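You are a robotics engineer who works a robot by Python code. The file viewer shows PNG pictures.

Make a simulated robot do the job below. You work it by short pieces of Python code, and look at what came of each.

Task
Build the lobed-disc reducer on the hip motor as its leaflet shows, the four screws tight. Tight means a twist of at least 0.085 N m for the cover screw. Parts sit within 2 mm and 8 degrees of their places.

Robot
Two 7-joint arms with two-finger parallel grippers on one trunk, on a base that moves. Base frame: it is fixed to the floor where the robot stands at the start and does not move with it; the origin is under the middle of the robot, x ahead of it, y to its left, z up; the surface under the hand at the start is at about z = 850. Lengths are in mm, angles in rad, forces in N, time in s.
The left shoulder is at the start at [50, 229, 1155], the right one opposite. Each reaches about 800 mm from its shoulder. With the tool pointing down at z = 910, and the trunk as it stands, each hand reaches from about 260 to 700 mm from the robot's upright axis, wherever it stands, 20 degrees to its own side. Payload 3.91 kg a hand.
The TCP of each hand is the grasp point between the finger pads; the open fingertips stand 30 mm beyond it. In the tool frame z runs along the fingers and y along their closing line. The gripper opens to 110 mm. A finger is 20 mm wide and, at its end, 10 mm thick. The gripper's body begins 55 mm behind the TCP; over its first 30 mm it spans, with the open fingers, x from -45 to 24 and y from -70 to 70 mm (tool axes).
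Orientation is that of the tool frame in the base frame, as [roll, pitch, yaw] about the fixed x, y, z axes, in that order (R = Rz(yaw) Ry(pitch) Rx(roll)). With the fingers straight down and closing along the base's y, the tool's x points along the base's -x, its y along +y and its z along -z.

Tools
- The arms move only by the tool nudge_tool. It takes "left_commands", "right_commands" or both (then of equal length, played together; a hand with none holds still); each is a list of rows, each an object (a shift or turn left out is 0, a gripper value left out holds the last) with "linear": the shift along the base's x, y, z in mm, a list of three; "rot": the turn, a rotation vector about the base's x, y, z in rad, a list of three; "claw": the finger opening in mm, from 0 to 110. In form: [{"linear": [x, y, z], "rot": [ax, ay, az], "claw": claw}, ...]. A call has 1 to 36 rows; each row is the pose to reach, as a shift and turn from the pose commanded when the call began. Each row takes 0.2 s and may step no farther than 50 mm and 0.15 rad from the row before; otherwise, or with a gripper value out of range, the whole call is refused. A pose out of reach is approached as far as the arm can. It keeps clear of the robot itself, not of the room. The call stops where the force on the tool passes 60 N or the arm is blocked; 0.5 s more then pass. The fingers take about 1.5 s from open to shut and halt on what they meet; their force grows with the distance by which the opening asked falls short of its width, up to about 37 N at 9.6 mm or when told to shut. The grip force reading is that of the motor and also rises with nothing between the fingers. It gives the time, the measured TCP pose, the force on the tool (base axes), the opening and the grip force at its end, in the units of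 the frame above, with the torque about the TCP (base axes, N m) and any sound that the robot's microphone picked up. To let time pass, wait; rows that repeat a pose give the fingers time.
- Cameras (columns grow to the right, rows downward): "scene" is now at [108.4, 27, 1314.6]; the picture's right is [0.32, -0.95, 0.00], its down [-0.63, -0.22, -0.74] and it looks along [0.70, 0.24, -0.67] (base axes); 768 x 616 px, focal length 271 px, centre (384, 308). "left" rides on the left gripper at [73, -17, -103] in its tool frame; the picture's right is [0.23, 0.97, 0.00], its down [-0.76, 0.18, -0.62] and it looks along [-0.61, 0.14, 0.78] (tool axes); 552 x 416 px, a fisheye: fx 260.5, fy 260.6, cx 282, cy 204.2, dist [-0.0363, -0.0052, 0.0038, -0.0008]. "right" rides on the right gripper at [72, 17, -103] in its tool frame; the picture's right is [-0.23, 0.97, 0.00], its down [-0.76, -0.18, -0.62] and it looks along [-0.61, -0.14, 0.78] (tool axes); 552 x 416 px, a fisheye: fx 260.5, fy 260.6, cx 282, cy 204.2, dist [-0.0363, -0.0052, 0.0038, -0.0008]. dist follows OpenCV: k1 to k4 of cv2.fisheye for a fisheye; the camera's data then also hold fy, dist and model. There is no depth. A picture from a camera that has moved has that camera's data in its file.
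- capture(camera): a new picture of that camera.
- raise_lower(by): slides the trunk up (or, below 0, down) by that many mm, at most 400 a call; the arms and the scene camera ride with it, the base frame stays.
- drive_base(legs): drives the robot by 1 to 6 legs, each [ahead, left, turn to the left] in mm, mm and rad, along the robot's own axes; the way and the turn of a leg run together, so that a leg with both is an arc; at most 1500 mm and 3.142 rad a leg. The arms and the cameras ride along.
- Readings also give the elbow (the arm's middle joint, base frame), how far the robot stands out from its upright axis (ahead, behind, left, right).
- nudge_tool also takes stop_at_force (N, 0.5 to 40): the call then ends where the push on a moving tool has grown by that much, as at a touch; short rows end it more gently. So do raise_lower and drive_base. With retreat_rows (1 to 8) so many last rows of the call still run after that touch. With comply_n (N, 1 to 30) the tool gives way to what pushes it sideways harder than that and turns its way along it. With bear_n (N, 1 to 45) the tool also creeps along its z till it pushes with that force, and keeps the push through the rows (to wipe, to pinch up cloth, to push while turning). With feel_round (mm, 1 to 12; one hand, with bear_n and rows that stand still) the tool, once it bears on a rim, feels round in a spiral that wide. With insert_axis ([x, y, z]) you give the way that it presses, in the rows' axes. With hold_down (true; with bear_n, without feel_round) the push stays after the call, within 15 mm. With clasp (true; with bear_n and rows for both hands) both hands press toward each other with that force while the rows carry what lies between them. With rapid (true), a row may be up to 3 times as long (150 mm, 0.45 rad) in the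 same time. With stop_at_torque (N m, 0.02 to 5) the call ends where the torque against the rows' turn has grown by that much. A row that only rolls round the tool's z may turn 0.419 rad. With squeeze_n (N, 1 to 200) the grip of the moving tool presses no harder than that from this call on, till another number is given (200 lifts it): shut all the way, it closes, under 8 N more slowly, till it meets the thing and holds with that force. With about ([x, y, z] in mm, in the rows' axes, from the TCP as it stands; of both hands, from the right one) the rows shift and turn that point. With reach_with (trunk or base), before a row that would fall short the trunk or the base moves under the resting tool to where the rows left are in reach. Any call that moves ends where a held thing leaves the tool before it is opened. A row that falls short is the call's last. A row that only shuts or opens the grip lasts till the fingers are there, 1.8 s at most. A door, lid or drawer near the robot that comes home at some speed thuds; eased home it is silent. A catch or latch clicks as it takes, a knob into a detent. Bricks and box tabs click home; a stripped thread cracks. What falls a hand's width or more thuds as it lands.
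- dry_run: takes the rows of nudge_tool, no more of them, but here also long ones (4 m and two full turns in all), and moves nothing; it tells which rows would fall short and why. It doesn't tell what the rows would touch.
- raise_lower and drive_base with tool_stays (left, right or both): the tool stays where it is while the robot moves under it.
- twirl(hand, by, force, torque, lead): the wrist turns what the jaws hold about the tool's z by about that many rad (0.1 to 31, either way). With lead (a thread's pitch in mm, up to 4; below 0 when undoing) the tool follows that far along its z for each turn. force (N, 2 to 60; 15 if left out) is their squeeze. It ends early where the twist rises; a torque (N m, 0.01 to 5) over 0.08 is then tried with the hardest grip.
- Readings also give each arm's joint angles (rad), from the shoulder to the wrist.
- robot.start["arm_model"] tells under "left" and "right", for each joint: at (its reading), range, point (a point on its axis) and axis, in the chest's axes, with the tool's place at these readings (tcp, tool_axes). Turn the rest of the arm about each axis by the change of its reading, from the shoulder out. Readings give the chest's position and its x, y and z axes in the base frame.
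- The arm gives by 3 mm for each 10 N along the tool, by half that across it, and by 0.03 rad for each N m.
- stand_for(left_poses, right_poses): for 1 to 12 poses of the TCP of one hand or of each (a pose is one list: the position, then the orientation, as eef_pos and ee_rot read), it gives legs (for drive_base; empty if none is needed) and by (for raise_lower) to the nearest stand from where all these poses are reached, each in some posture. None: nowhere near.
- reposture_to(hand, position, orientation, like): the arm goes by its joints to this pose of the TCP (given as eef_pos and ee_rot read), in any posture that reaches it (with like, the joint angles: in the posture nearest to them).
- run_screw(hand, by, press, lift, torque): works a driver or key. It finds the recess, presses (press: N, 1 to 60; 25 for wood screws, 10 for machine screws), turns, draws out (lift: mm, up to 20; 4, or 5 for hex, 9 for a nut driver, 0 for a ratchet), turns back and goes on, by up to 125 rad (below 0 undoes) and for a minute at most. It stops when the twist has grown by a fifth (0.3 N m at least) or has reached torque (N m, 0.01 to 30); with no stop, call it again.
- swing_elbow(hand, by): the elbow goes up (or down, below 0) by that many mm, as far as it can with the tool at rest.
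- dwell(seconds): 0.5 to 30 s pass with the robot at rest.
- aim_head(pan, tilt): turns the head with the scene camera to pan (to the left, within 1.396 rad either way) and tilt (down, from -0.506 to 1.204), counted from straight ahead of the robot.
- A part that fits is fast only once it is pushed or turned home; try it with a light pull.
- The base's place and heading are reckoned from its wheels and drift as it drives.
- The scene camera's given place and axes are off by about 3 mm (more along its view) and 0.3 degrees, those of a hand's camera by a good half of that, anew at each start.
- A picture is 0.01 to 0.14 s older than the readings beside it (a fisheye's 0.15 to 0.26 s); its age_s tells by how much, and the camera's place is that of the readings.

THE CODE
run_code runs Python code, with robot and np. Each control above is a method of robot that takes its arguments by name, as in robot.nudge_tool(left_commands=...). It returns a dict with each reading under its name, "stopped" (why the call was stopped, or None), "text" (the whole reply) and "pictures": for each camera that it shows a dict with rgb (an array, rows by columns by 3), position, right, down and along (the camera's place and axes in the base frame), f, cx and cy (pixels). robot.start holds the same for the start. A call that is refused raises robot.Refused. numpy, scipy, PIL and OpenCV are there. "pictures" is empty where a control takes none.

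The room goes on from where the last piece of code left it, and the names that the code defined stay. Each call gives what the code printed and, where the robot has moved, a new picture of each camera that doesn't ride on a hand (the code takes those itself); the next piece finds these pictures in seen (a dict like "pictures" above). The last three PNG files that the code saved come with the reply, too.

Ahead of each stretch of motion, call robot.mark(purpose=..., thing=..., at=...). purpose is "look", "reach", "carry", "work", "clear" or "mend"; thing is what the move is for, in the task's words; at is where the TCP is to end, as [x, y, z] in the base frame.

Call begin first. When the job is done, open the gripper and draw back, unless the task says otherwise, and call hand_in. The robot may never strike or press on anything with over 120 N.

Request:
begin()

```text
The code runs in /workdir/runs/start0.
time_s: 0.0
left_eef_pos: [309.9, 278.0, 1166.6]
left_ee_rot: [3.141, 0.0, -3.141]
left_ft_force: [-0.1, 0.8, -0.5]
left_ft_torque: [-0.01, 0.0, -0.03]
left_gripper_width: 110.3
left_grasp_force: 0.2
left_joint angles: [-0.075, 2.199, 0.552, 2.121, -0.813, 1.569, -2.386]
left_elbow: [80.2, 473.9, 1344.4]
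right_eef_pos: [447.9, -45.5, 1126.3]
right_ee_rot: [-3.139, -0.002, 3.141]
right_ft_force: [-0.6, 0.1, 0.7]
right_ft_torque: [0.03, 0.02, 0.01]
right_gripper_width: 109.7
right_grasp_force: 0.1
right_joint angles: [1.77, 0.328, -1.318, 1.538, -1.384, 1.888, -1.878]
right_elbow: [343.3, -308.8, 1221.0]
trunk travel left (down, up): [-375.0, 128.0]
robot x, y, heading: [1.0, 0.9, 0.001]
stands out: [492.0, 295.0, 548.0, 376.0]
chest position: [-0.4, 0.3, 1155.3]
chest axes: [[1.0, 0.0, 0.0], [0.0, 1.0, 0.0], [0.0, 0.0, 1.0]]
head pan, tilt: [0.33, 0.733]
at 0 s; pictures: scene
```

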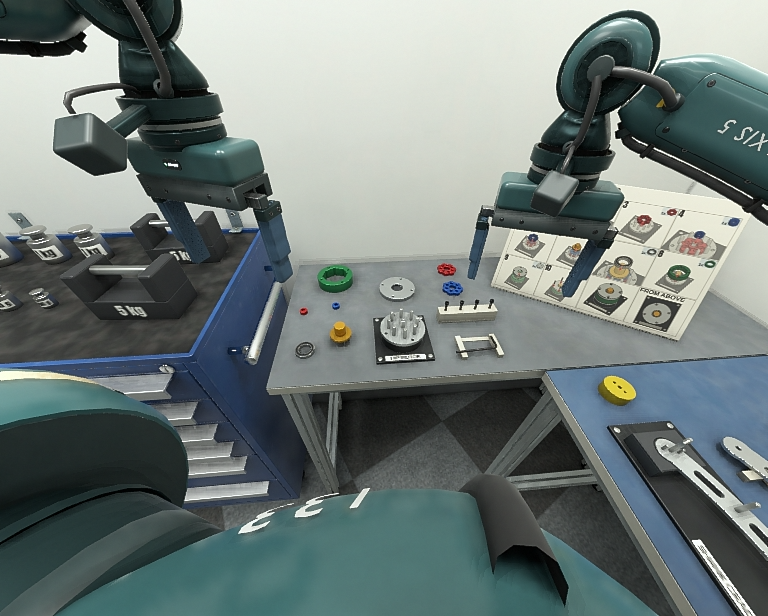

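```python
from PIL import Image
import json
print(robot.start.keys())
print(robot.start['arm_model'])
P={}
for c in ['scene','left','right']:
    r=robot.capture(camera=c)
    p=r['pictures'][c]; P[c]=p
    print(c,{k:v for k,v in p.items() if k!='rgb'})
    im=Image.fromarray(p['rgb'])
    if c=='scene':
        im.crop((260,170,768,400)).resize((2032,920),Image.LANCZOS).save('s.png')
    else:
        im.resize((1104,832),Image.LANCZOS).save(c+'.png')
```

```text
dict_keys(['stopped', 'text', 'time_s', 'left_eef_pos', 'left_ee_rot', 'left_ft_force', 'left_ft_torque', 'left_gripper_width', 'left_grasp_force', 'left_joint angles', 'left_elbow', 'right_eef_pos', 'right_ee_rot', 'right_ft_force', 'right_ft_torque', 'right_gripper_width', 'right_grasp_force', 'right_joint angles', 'right_elbow', 'trunk travel left (down, up)', 'robot x, y, heading', 'stands out', 'chest position', 'chest axes', 'head pan, tilt', 'pictures', 'arm_model'])
{'left': {'at': [-0.07557, 2.19911, 0.55152, 2.12127, -0.81367, 1.56957, -2.38587], 'range': [[-1.15192, 2.96706], [-0.40143, 2.56563], [-2.56563, 2.56563], [0.03491, 2.51327], [-2.86234, 2.86234], [-2.00713, 2.00713], [-3.00197, 3.00197]], 'point': [[50.0, 164.6, 0.0], [50.0, 229.0, 0.0], [54.1, 304.2, 54.5], [81.4, 473.6, 188.8], [161.2, 418.4, 202.5], [309.7, 278.5, 202.3], [309.7, 278.5, 147.3]], 'axis': [[0.0, -1.0, 0.0], [0.9971, 0.0, -0.0755], [-0.0444, -0.8091, -0.586], [0.4705, 0.5006, -0.7267], [-0.7279, 0.6857, 0.0011], [0.6857, 0.7279, 0.0001], [-0.0002, 0.0, 1.0]], 'slides': [False, False, False, False, False, False, False], 'tcp': [309.8, 278.5, 12.3], 'tool_axes': [[-1.0, -0.0002, -0.0002], [-0.0002, 1.0, 0.0], [0.0002, 0.0, -1.0]]}, 'right': {'at': [1.76907, 0.32777, -1.3179, 1.53764, -1.38422, 1.8888, -1.87745], 'range': [[-1.15192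, 2.96706], [-0.40143, 2.56563], [-2.56563, 2.56563], [0.03491, 2.51327], [-2.86234, 2.86234], [-2.00713, 2.00713], [-3.00197, 3.00197]], 'point': [[50.0, -164.6, 0.0], [50.0, -229.0, 0.0], [136.3, -258.9, 17.3], [342.9, -310.5, 63.9], [388.8, -230.6, 97.5], [447.4, -45.9, 161.3], [447.4, -45.9, 106.3]], 'axis': [[0.0, -1.0, 0.0], [0.1969, 0.0, -0.9804], [0.9282, -0.322, 0.1864], [-0.2697, -0.2369, 0.9333], [0.287, 0.9054, 0.3128], [-0.9532, 0.3022, 0.0], [0.0001, 0.0001, -1.0]], 'slides': [False, False, False, False, False, False, False], 'tcp': [447.4, -45.9, -28.7], 'tool_axes': [[-1.0, 0.0003, -0.0001], [0.0003, 1.0, 0.0001], [0.0001, 0.0001, -1.0]]}}
scene {'position': array([ 108.4,   27. , 1314.6]), 'right': array([ 0.3232, -0.9463,  0.    ]), 'down': array([-0.6338, -0.2165, -0.7426]), 'along': array([ 0.7028,  0.24  , -0.6697]), 'f': 270.7, 'cx': 384.0, 'cy': 308.0, 'age_s': 0.038}
left {'position': array([ 237.8,  261.9, 1269.4]), 'right': array([-2.275e-01,  9.738e-01,  1.000e-04]), 'down': array([0.7622, 0.1779, 0.6224]), 'along': array([ 0.6061,  0.1416, -0.7827]), 'f': 260.5, 'cx': 282.0, 'cy': 204.2, 'fy': 260.6, 'dist': array([-0.0363, -0.0052,  0.0038, -0.0008]), 'model': 'fisheye', 'age_s': 0.247}
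right {'position': array([ 375.4,  -29.9, 1228.9]), 'right': array([0.2266, 0.974 , 0.001 ]), 'down': array([ 0.7613, -0.1778,  0.6235]), 'along': array([ 0.6075, -0.1405, -0.7818]), 'f': 260.5, 'cx': 282.0, 'cy': 204.2, 'fy': 260.6, 'dist': array([-0.0363, -0.0052,  0.0038, -0.0008]), 'model': 'fisheye', 'age_s': 0.169}
at 0 s; pictures: left.png, right.png
```

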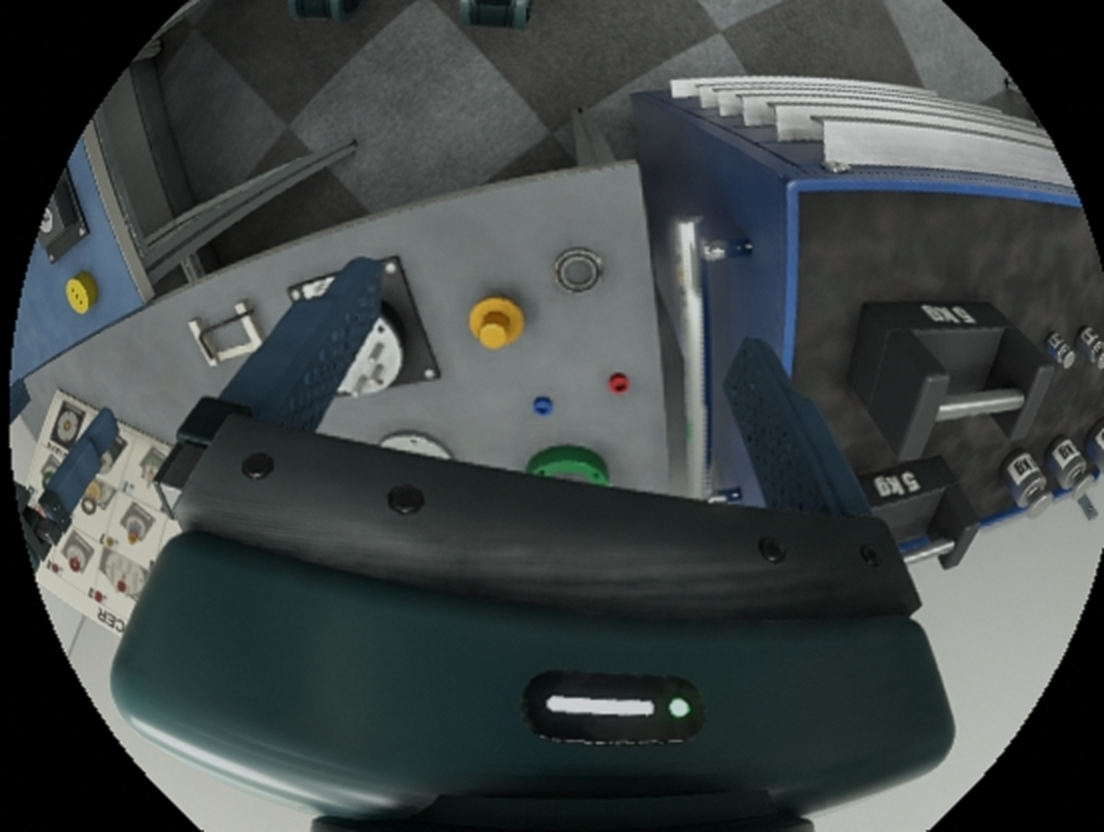

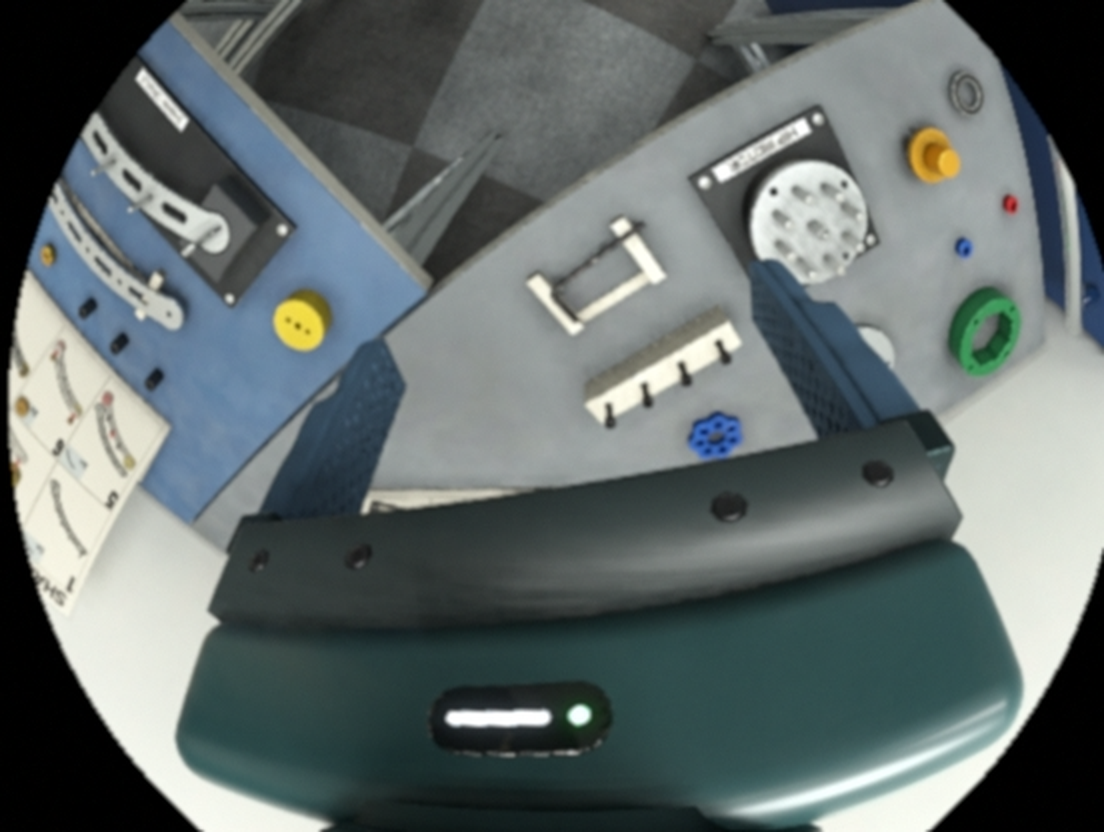

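View /workdir/runs/start0/s.png

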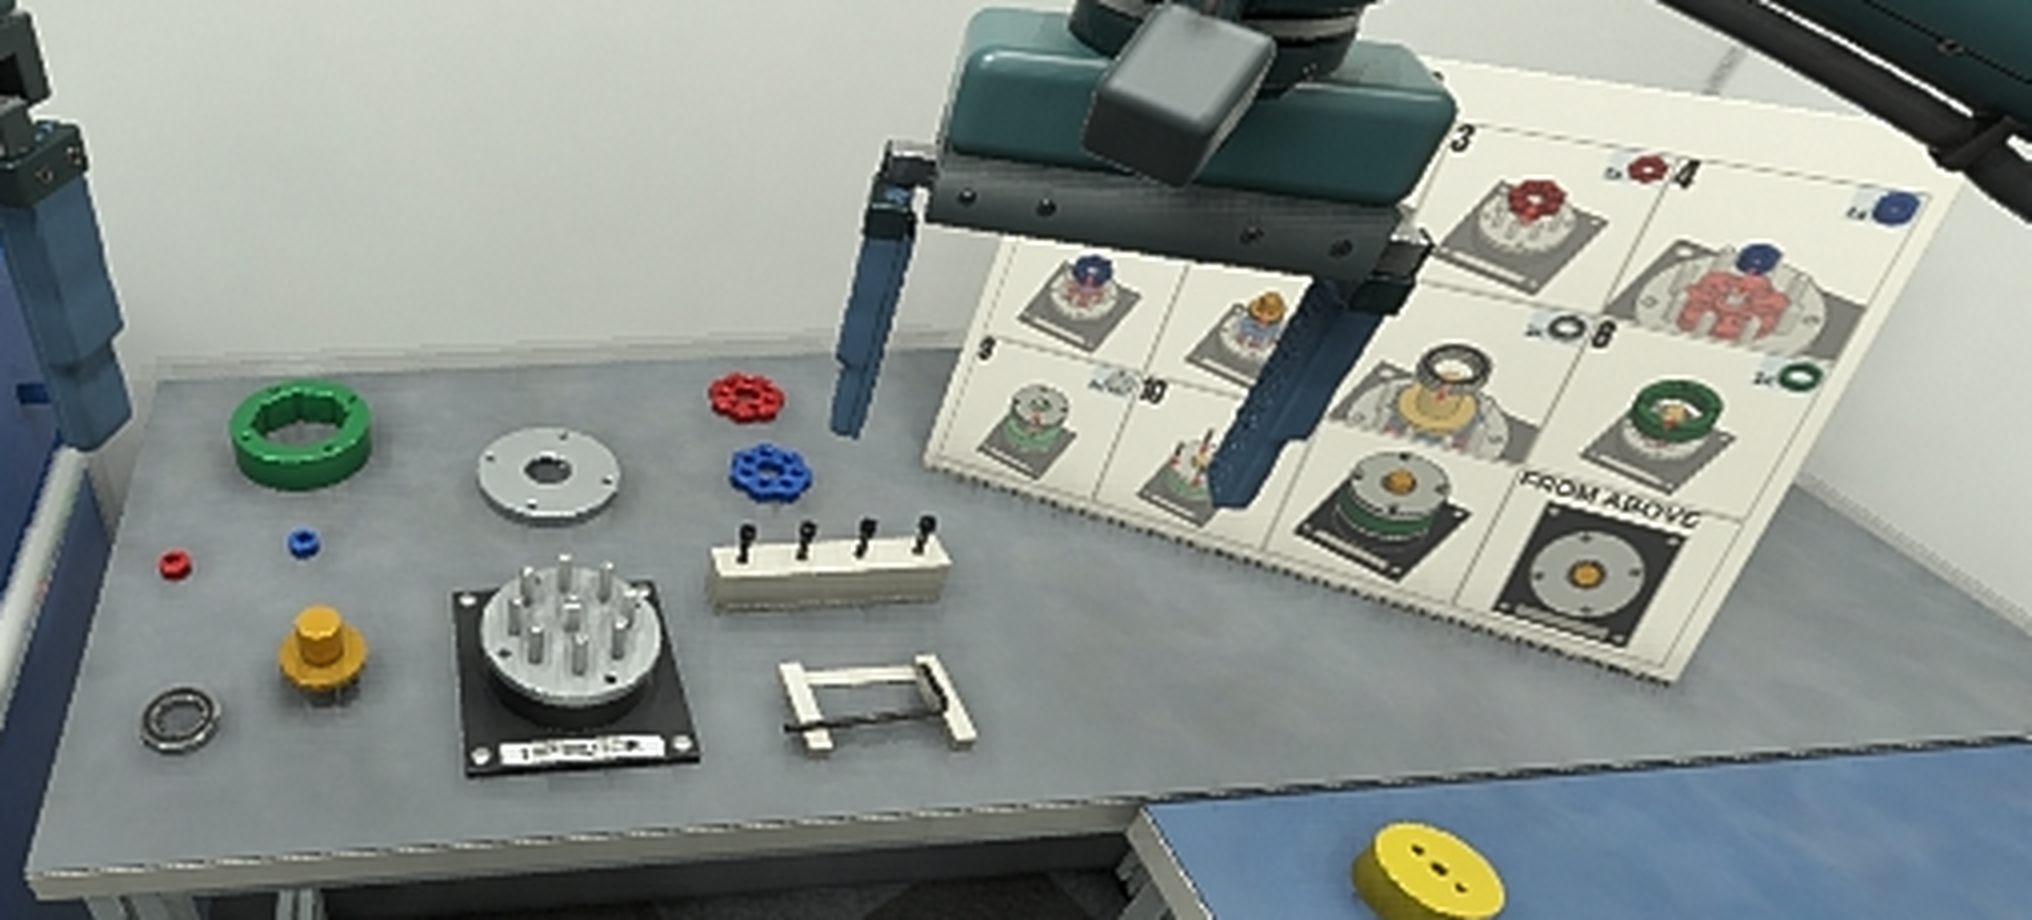

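```python
import cv2
from scipy.spatial.transform import Rotation as Rot
def ray(p,u,v):
    if p.get('model')=='fisheye':
        K=np.array([[p['f'],0,p['cx']],[0,p['fy'],p['cy']],[0,0,1]])
        x=(u-p['cx'])/p['f']; y=(v-p['cy'])/p['fy']
        td=np.hypot(x,y); k=p['dist']; t=td
        for _ in range(20):
            t=td/(1+k[0]*t**2+k[1]*t**4+k[2]*t**6+k[3]*t**8)
        s=np.sin(t)/max(td,1e-9)
        d=p['right']*x*s+p['down']*y*s+p['along']*np.cos(t)
    else:
        d=p['right']*(u-p['cx'])/p['f']+p['down']*(v-p['cy'])/p['f']+p['along']
    return d/np.linalg.norm(d)
def hit(p,u,v,z):
    d=ray(p,u,v); return p['position']+d*(z-p['position'][2])/d[2]
def proj(p,X):
    X=np.asarray(X,float); D=X-p['position']
    x=D@p['right']; y=D@p['down']; z=D@p['along']
    if p.get('model')=='fisheye':
        r=np.hypot(x,y); t=np.arctan2(r,z); k=p['dist']
        td=t*(1+k[0]*t**2+k[1]*t**4+k[2]*t**6+k[3]*t**8)
        s=td/np.maximum(r,1e-9)
        return np.stack([p['cx']+p['f']*x*s,p['cy']+p['fy']*y*s],-1)
    return np.stack([p['cx']+p['f']*x/z,p['cy']+p['f']*y/z],-1)
def tri(obs):
    A=np.zeros((3,3));b=np.zeros(3)
    for p,u,v in obs:
        d=ray(p,u,v); M=np.eye(3)-np.outer(d,d); A+=M; b+=M@p['position']
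    X=np.linalg.solve(A,b)
    return X,[np.round(proj(p,X)-[u,v],1) for p,u,v in obs]
np.set_printoptions(precision=2,suppress=True,linewidth=150)
def sc(u,v): return (P['scene'],260+(u+.5)/4-.5,170+(v+.5)/4-.5)
def L(u,v): return (P['left'],(u+.5)/2-.5,(v+.5)/2-.5)
def R_(u,v): return (P['right'],(u+.5)/2-.5,(v+.5)/2-.5)
print('redcam',tri([sc(175,562),L(619,383),R_(1011,204)]))
print('bluecam',tri([sc(303,541),L(542,406),R_(964,247)]))
print('bearing',tri([sc(181,716),L(578,270),R_(965,92)]))
print('orange top',tri([sc(319,620),L(494,335),R_(947,162)]))
print('bluedisc',tri([sc(770,468),R_(716,436)]))
print('plate bolt FL',tri([sc(481,755),L(391,267),R_(818,119)]))
print('plate bolt FR',tri([sc(682,744),R_(705,182)]))
print('plate bolt BL',tri([sc(468,600),L(430,373),R_(871,240)]))
print('shaft',tri([sc(571,603),R_(821,230)]))
print('screw1',tri([sc(747,528),R_(726,360)]))
print('screw4',tri([sc(927,520),R_(610,424)]))
for n,uv in dict(reddisc=(746,395),cover=(548,468),green=(301,415),leafL=(926,467),leafR=(1674,682),key0=(786,728),key1=(943,712),tabFL=(28,875),tabBL=(158,380)).items():
    print(n,hit(*sc(*uv),855))
```

```text
redcam (array([516.35, 381.28, 855.25]), [array([-0.4,  0.2]), array([-0.4,  0.6]), array([-0.2, -0.2])])
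bluecam (array([560.75, 313.69, 855.47]), [array([-0.2,  0.1]), array([-0.1,  0.3]), array([-0.1, -0.2])])
bearing (array([409.65, 312.98, 853.31]), [array([-0.5,  0.6]), array([-0.6,  0.4]), array([0.3, 0.3])])
orange top (array([466.81, 253.34, 892.54]), [array([-0.6,  0.5]), array([-0.6,  0.4]), array([0.1, 0.4])])
bluedisc (array([729.68,  40.88, 859.29]), [array([0.1, 0.1]), array([0.1, 0.1])])
plate bolt FL (array([438.8 , 150.  , 853.82]), [array([-0.4,  0. ]), array([-0.2,  0.5]), array([-0.5, -0.3])])
plate bolt FR (array([481.56,  51.41, 853.21]), [array([-0.4, -0.3]), array([-0.7, -0.1])])
plate bolt BL (array([546.16, 196.67, 854.27]), [array([-0.5, -0.2]), array([-0.2,  0.3]), array([-0.7, -0.3])])
shaft (array([511.13, 122.76, 907.01]), [array([0.1, 0.1]), array([0.2, 0.1])])
screw1 (array([611.64,  44.39, 900.45]), [array([-0.1, -0.1]), array([-0.1, -0.1])])
screw4 (array([657.82, -56.12, 896.86]), [array([ 0., -0.]), array([0., 0.])])
reddisc [820.95  71.66 855.  ]
cover [685.98 187.18 855.  ]
green [688.36 378.41 855.  ]
leafL [772.02 -61.24 855.  ]
leafR [ 701.98 -466.59  855.  ]
key0 [508.26  -0.38 855.  ]
key1 [547.1  -79.89 855.  ]
tabFL [301.74 329.57 855.  ]
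tabBL [695.11 503.86 855.  ]
at 0 s; pictures: none, as the robot has not moved
```

```python
S=P['scene']
print('blue table corner',tri([sc(1145,810),R_(432,288)]))
print('cab corner',tri([(S,192,358),L(795,185)]))
print('table FL',tri([sc(28,875),L(637,160)]))
print('blue edge near',hit(S,700,610,850))
print('cab back',hit(S,258,231,1000))
for n,(u,v) in dict(w1=(310,15),w2=(495,25)).items():
    print(n,hit(*L(u,v),50))
print('legs floor', hit(S,335,490,0),hit(S,486,472,0),hit(*L(355,147),0),hit(*L(580,110),0),hit(*R_(497,135),0))
# leaflet plane from scene: bottom corners on the table, top right corner
A=hit(*sc(926,467),850);B=hit(*sc(1674,682),850);print(A,B,np.linalg.norm(A-B))
d=ray(*sc(1965,130)); e=(B-A)/np.linalg.norm(B-A)
s=((B-S['position'])@e)/(d@e); T=S['position']+s*d; print('top right',T,np.linalg.norm(T-B))
down=[np.pi,0,np.pi+0.41]
print(robot.stand_for(left_poses=[[516,381,875]+down,[688,378,880]+down,[511,123,900]+down,[511,123,980]+down,[410,313,875]+down,[686,187,875]+down],right_poses=[[821,72,875]+down,[821,72,950]+down,[511,123,900]+down,[511,123,1050]+down,[530,-40,880]+down]))
```

```text
blue table corner (array([ 526.21, -181.35,  840.45]), [array([-1.6, -0.3]), array([-1.6,  0.5])])
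cab corner (array([269.66, 424.82, 947.1 ]), [array([-1. ,  0.3]), array([-0.8,  0.5])])
table FL (array([303.92, 336.28, 846.03]), [array([-0.9,  0.6]), array([-0.8,  0.7])])
blue edge near [ 224.07 -316.04  850.  ]
cab back [ 611.14  536.19 1000.  ]
w1 [ 165.57 -369.78   50.  ]
w2 [170.28  89.84  50.  ]
legs floor [353.75 325.84   0.  ] [ 625.74 -263.88    0.  ] [ 522.08 -212.16    0.  ] [342.04 323.65   0.  ] [ 507.67 -219.3     0.  ]
[779.24 -62.2  850.  ] [ 708.44 -471.96  850.  ] 415.83706139295157
top right [ 873.07 -500.41 1105.77] 305.49844096190947
{'stopped': None, 'text': 'legs: [[225.0, 0.0, 0.0], [0.0, 0.0, 0.262]]\nby: 0.0', 'legs': [[225.0, 0.0, 0.0], [0.0, 0.0, 0.262]], 'by': 0.0, 'pictures': {}}
at 0 s; pictures: scene
```

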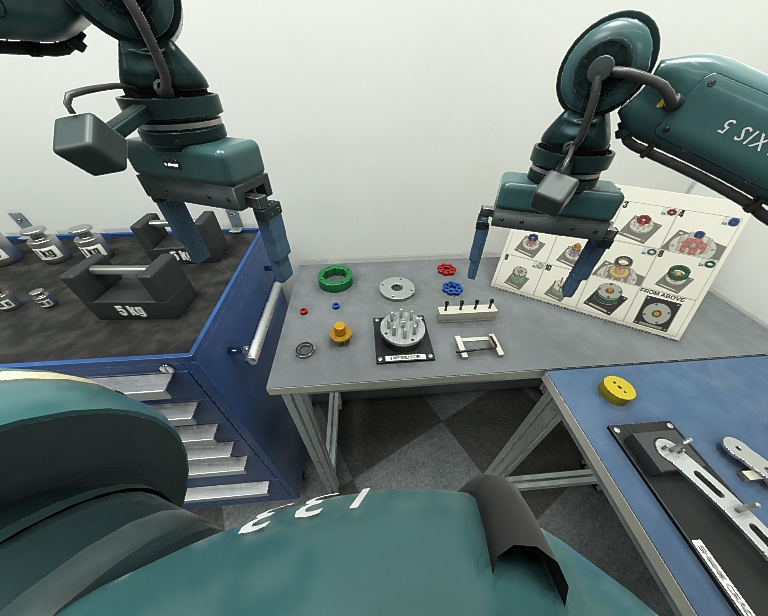

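```python
AM=robot.start['arm_model']
from scipy.optimize import least_squares
def fk(h,q,allpts=False):
    m=AM[h]; Rm=np.eye(3); t=np.zeros(3); pts=[]
    for i in range(7):
        a=np.array(m['axis'][i]);a=a/np.linalg.norm(a); p=np.array(m['point'][i])
        pts.append(Rm@p+t)
        Ri=Rot.from_rotvec(a*(q[i]-m['at'][i])).as_matrix()
        t=Rm@(p-Ri@p)+t; Rm=Rm@Ri
    X=Rm@np.array(m['tcp'])+t; Rt=Rm@np.array(m['tool_axes']).T
    return (X,Rt,np.array(pts)) if allpts else (X,Rt)
def ik(h,X,Rt,q0,w=0.5):
    rg=np.array(AM[h]['range'])
    def f(q):
        x,r=fk(h,q); return np.r_[x-X,200*Rot.from_matrix(r@Rt.T).as_rotvec(),w*(q-q0)]
    s=least_squares(f,np.clip(q0,rg[:,0]+.011,rg[:,1]-.011),bounds=(rg[:,0]+.01,rg[:,1]-.01))
    return s.x,np.linalg.norm(s.fun[:6])
def Rdown(yaw): return Rot.from_euler('xyz',[np.pi,0,np.pi+yaw]).as_matrix()
for h in ['left','right']:
    for e in [0.035,0.3,0.5,0.7,1.0]:
        q=np.array(AM[h]['at']);q[3]=e
        _,_,pts=fk(h,q,True);print(h,e,np.linalg.norm(pts[5]-pts[1]))
print('red disc',hit(*sc(746,395),857),'green',hit(*sc(301,415),875), tri([sc(301,415),R_(990,330)]))
im=Image.fromarray(P['scene']['rgb']).crop((480,180,760,350)).resize((1680,1020),Image.BICUBIC);im.save('s.png')
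```

```text
left 0.035 610.4848554915076
left 0.3 609.0185736864311
left 0.5 600.8359753613032
left 0.7 586.6517378807957
left 1.0 554.4486912510314
right 0.035 610.6654275938668
right 0.3 609.1888739244009
right 0.5 600.996534459688
right 0.7 586.8009514700414
right 1.0 554.5781306093456
red disc [817.84  71.47 857.  ] green [663.12 363.11 875.  ] (array([643.84, 350.31, 886.2 ]), [array([0.6, 1.3]), array([1.3, 1.2])])
at 0 s; pictures: s.png
```

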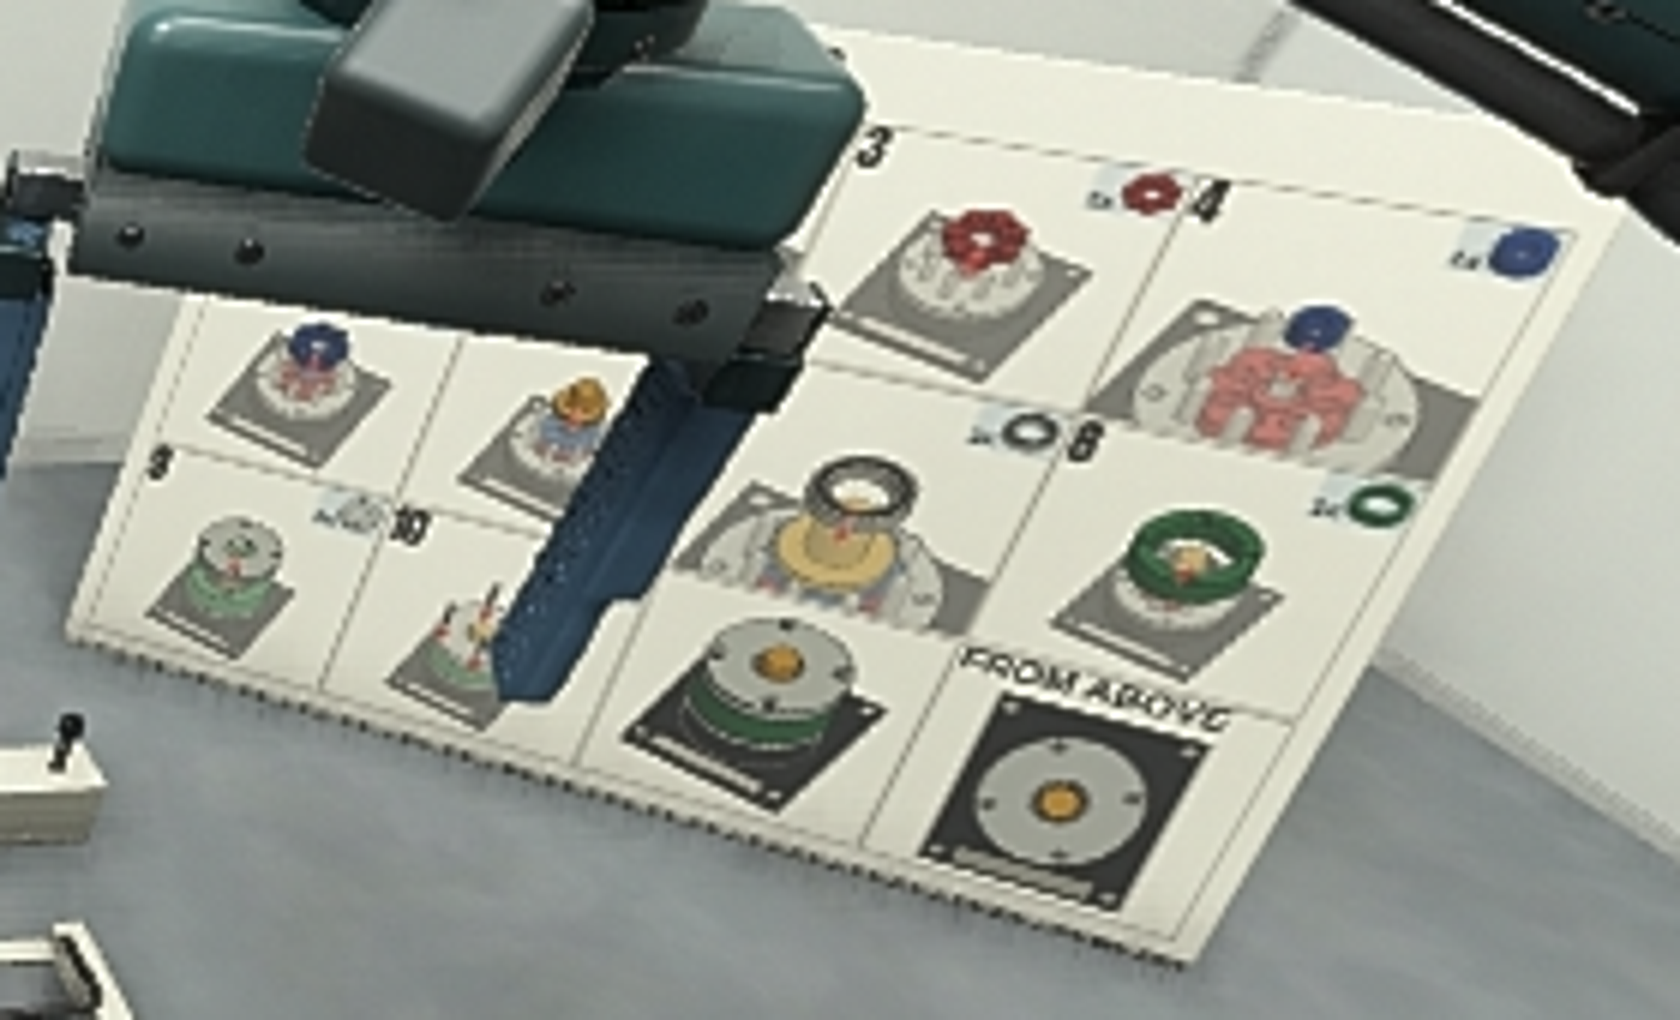

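```python
robot.mark(purpose='reach',thing='hip motor and its parts',at=[604,137,1126])
r=robot.drive_base(legs=[[175,-20,0.41]])
print(r['text'])
```

```text
time_s: 1.9
left_eef_pos: [344.0, 397.1, 1167.7]
left_ee_rot: [3.141, -0.001, -2.722]
left_ft_force: [0.1, -0.3, 0.3]
left_ft_torque: [0.0, 0.0, 0.01]
left_gripper_width: 110.3
left_grasp_force: 0.0
left_joint angles: [-0.075, 2.199, 0.552, 2.121, -0.813, 1.569, -2.386]
left_elbow: [54.4, 484.7, 1344.3]
right_eef_pos: [602.0, 156.1, 1125.5]
right_ee_rot: [3.141, 0.002, -2.723]
right_ft_force: [0.3, -0.2, -0.3]
right_ft_torque: [-0.03, -0.03, 0.02]
right_gripper_width: 109.7
right_grasp_force: 0.0
right_joint angles: [1.77, 0.328, -1.318, 1.538, -1.384, 1.888, -1.878]
right_elbow: [612.2, -128.4, 1217.6]
trunk travel left (down, up): [-375.0, 128.0]
robot x, y, heading: [172.5, 14.3, 0.424]
stands out: [493.0, 295.0, 548.0, 376.0]
chest position: [173.7, 16.9, 1154.8]
chest axes: [[0.9137, 0.4063, -0.0004], [-0.4063, 0.9137, 0.0], [0.0003, 0.0002, 1.0]]
head pan, tilt: [0.33, 0.733]
at 2 s; pictures: scene
```

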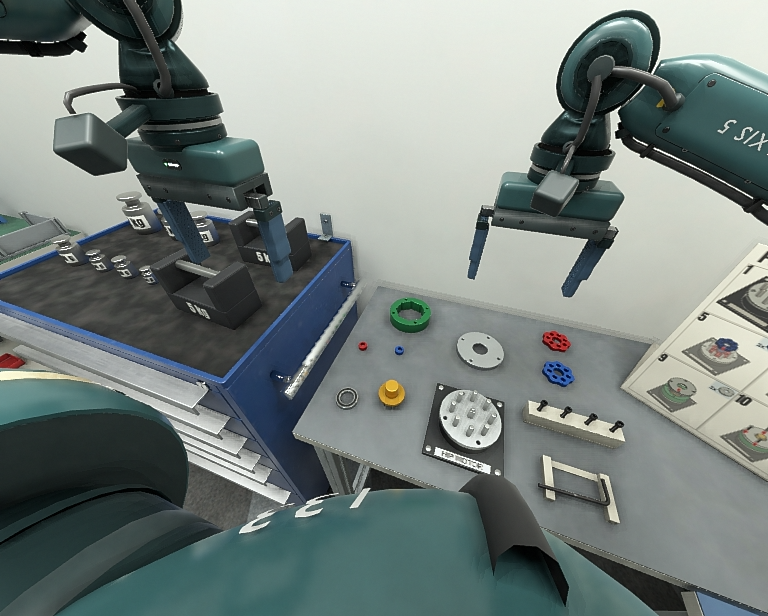

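```python
ALL=[]
def cap(c,n=1):
    ps=[robot.capture(camera=c)['pictures'][c] for _ in range(n)]
    p=dict(ps[-1])
    p['avg']=np.mean([q['rgb'].astype(np.float32) for q in ps],0)
    p['cam']=c; ALL.append(p); p['id']=len(ALL)-1
    return p
def show(p,name,box=None,s=2,gain=1.0,gamma=1.0):
    a=np.clip(255*((p['avg'] if 'avg' in p else p['rgb'])/255.*gain)**gamma,0,255).astype(np.uint8)
    im=Image.fromarray(a)
    if box: im=im.crop(box)
    im.resize((int(im.width*s),int(im.height*s)),Image.BICUBIC).save(name)
def rect(p,O,e1,e2,w,h,res):
    uu,vv=np.meshgrid((np.arange(int(w*res))+.5)/res,(np.arange(int(h*res))+.5)/res)
    X=np.asarray(O)+uu[...,None]*np.asarray(e1)+vv[...,None]*np.asarray(e2)
    m=proj(p,X).astype(np.float32)
    return np.clip(cv2.remap(p['avg'],m[...,0],m[...,1],cv2.INTER_CUBIC),0,255).astype(np.uint8)
S1=cap('scene',4);L1=cap('left',4);R1=cap('right',4)
robot.mark(purpose='look',thing='leaflet',at=[602,156,1125])
r=robot.aim_head(pan=-0.42,tilt=0.733)
S2=cap('scene',6)
show(S2,'s.png',(400,130,768,480),4)
show(R1,'r.png');show(S1,'s1.png',(320,280,640,540),5)
```

```text
at 3 s; pictures: scene, s.png, r.png, s1.png
```

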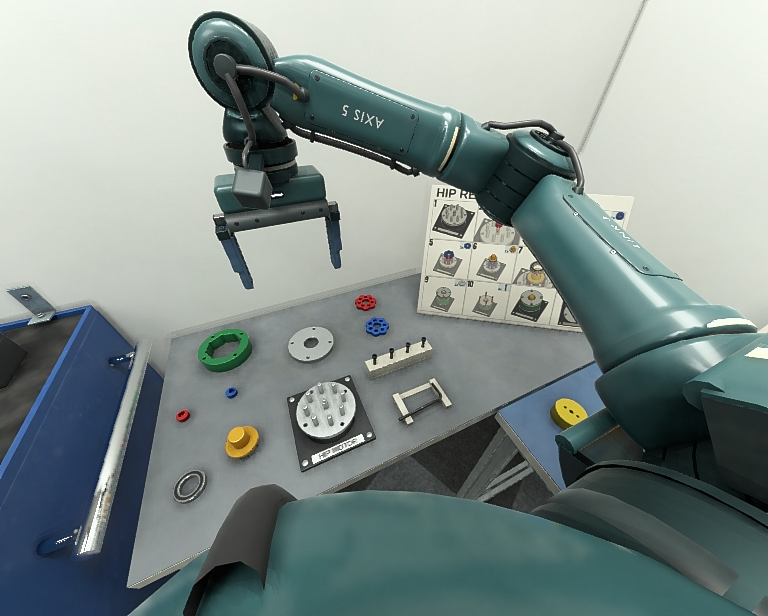

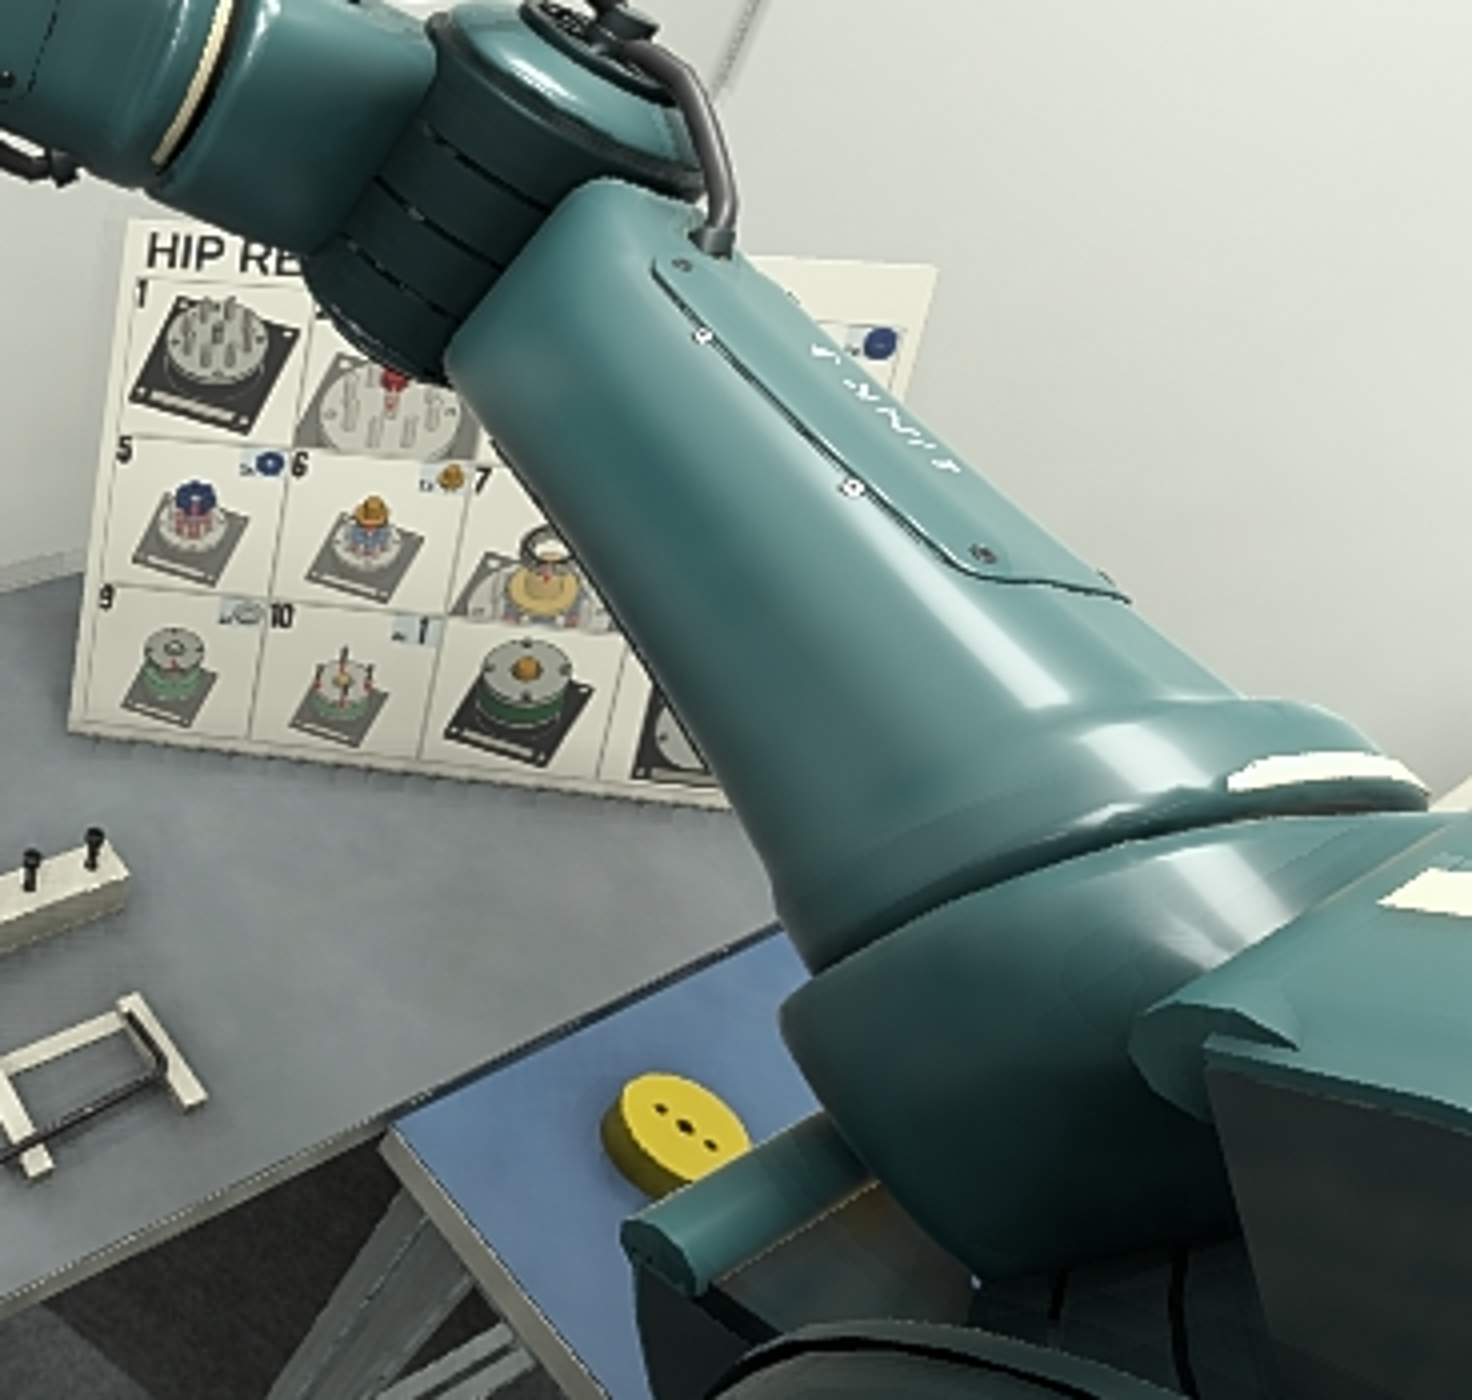

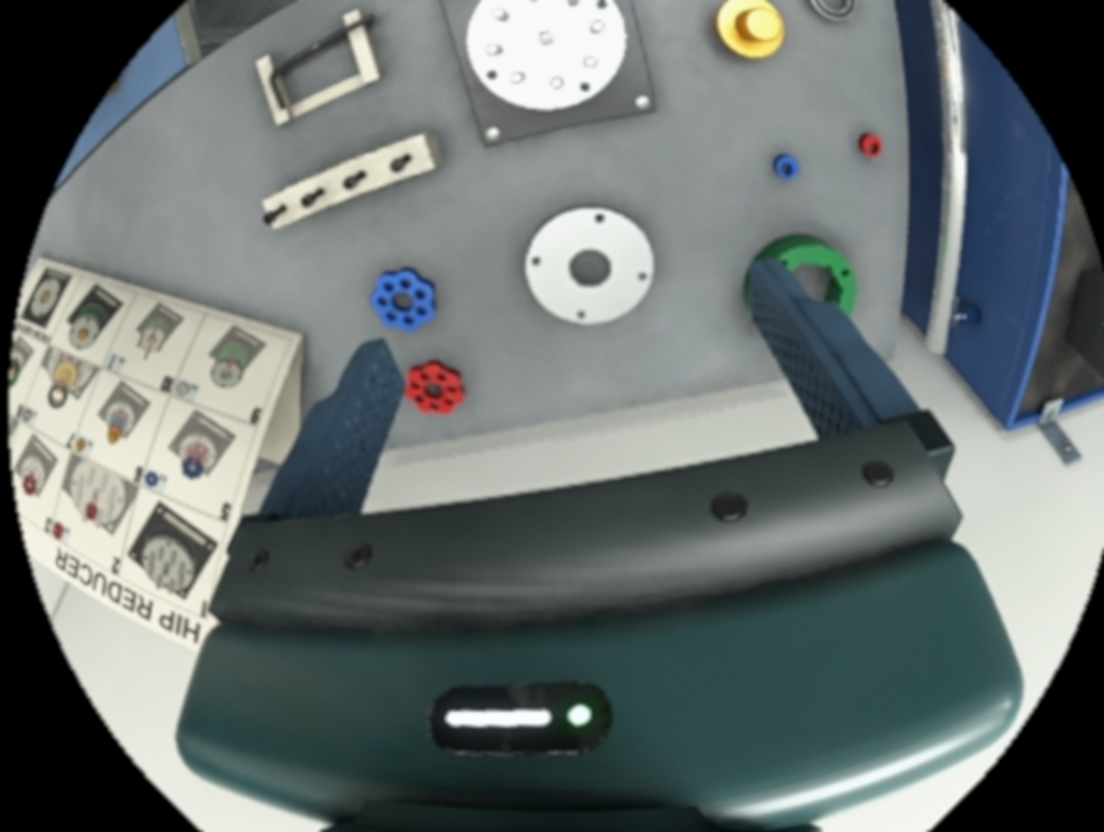

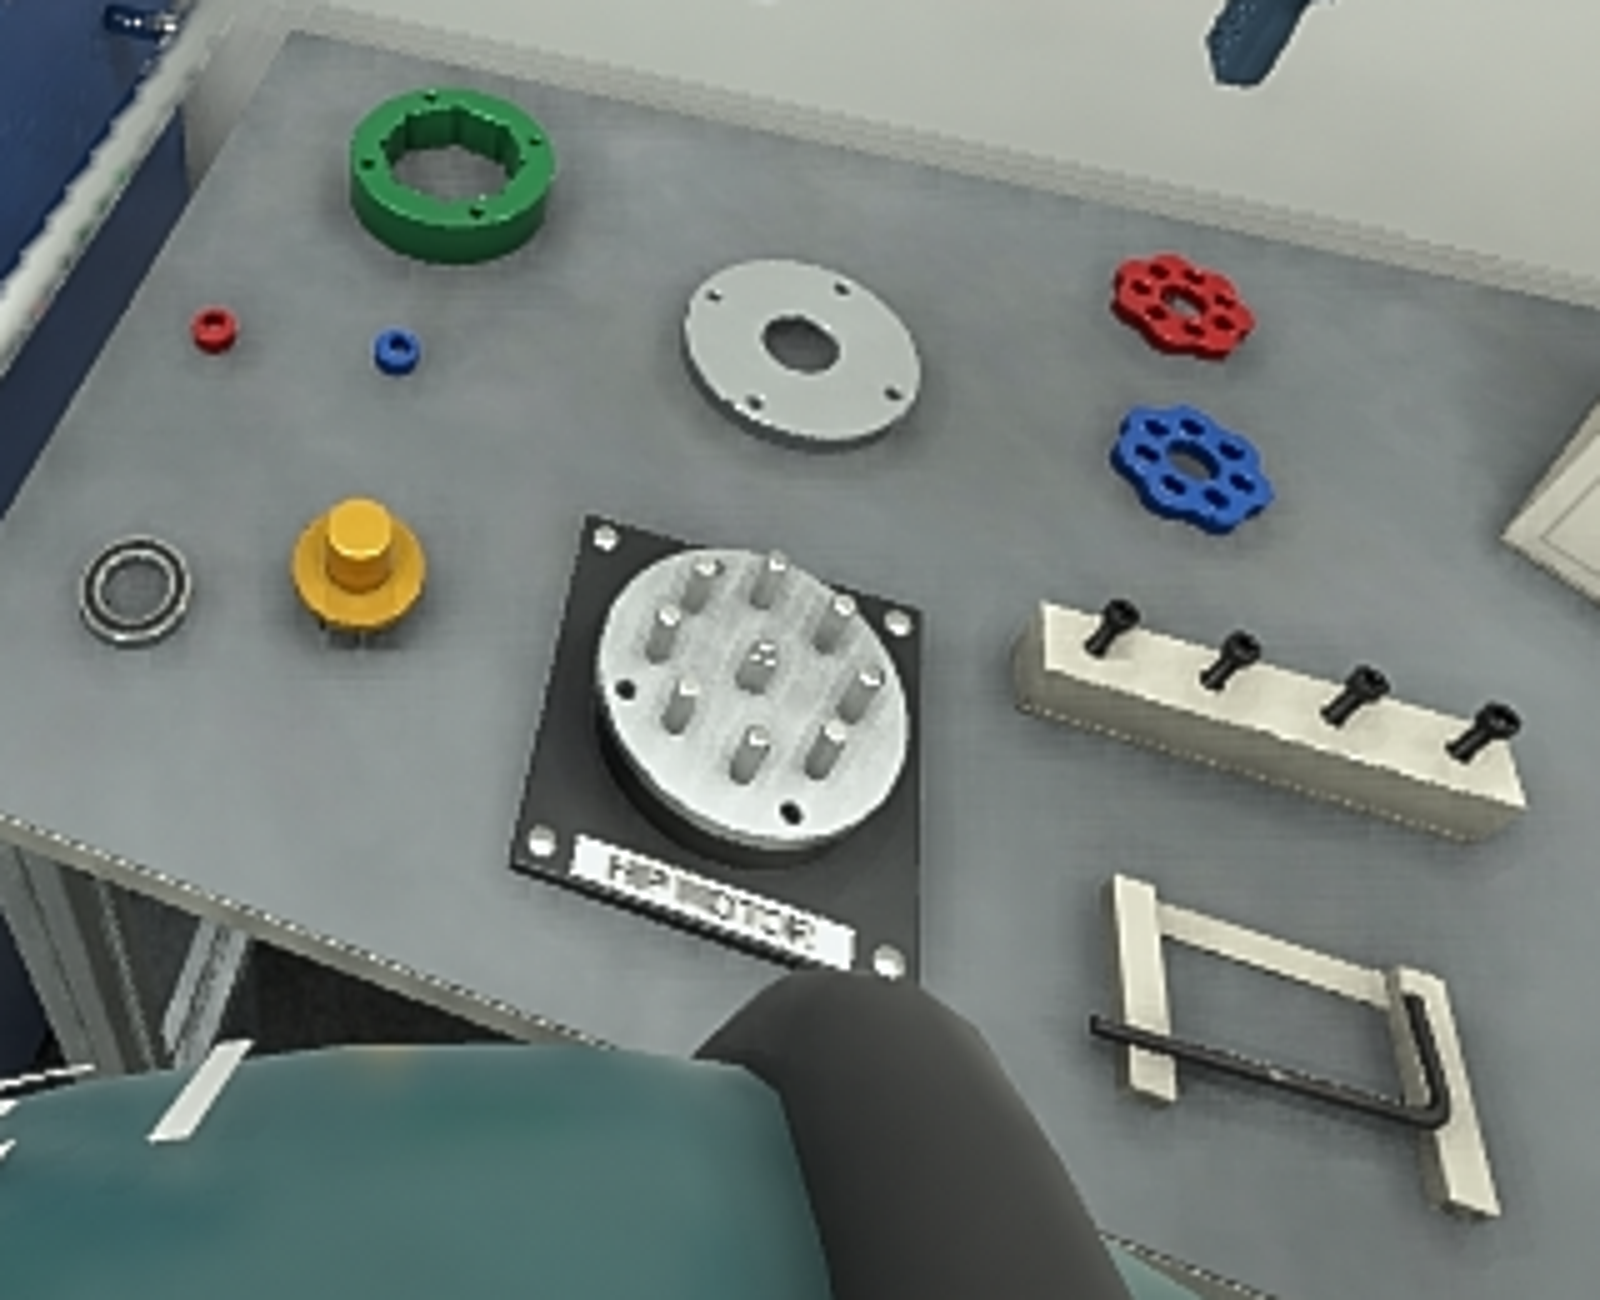

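```python
P['scene']['avg']=P['scene']['rgb'].astype(np.float32)
e1=(B-A)/np.linalg.norm(B-A); e2=(B-T)/np.linalg.norm(B-T); O=A+(T-B)
ims=[rect(p,O-10*e1-10*e2,e1,e2,440,330,3.5) for p in [P['scene'],S2,R1]]
for i,im in enumerate(ims): Image.fromarray(im).save(f'lf{i}.png')
```

```text
at 3 s; pictures: lf0.png, lf1.png, lf2.png
```

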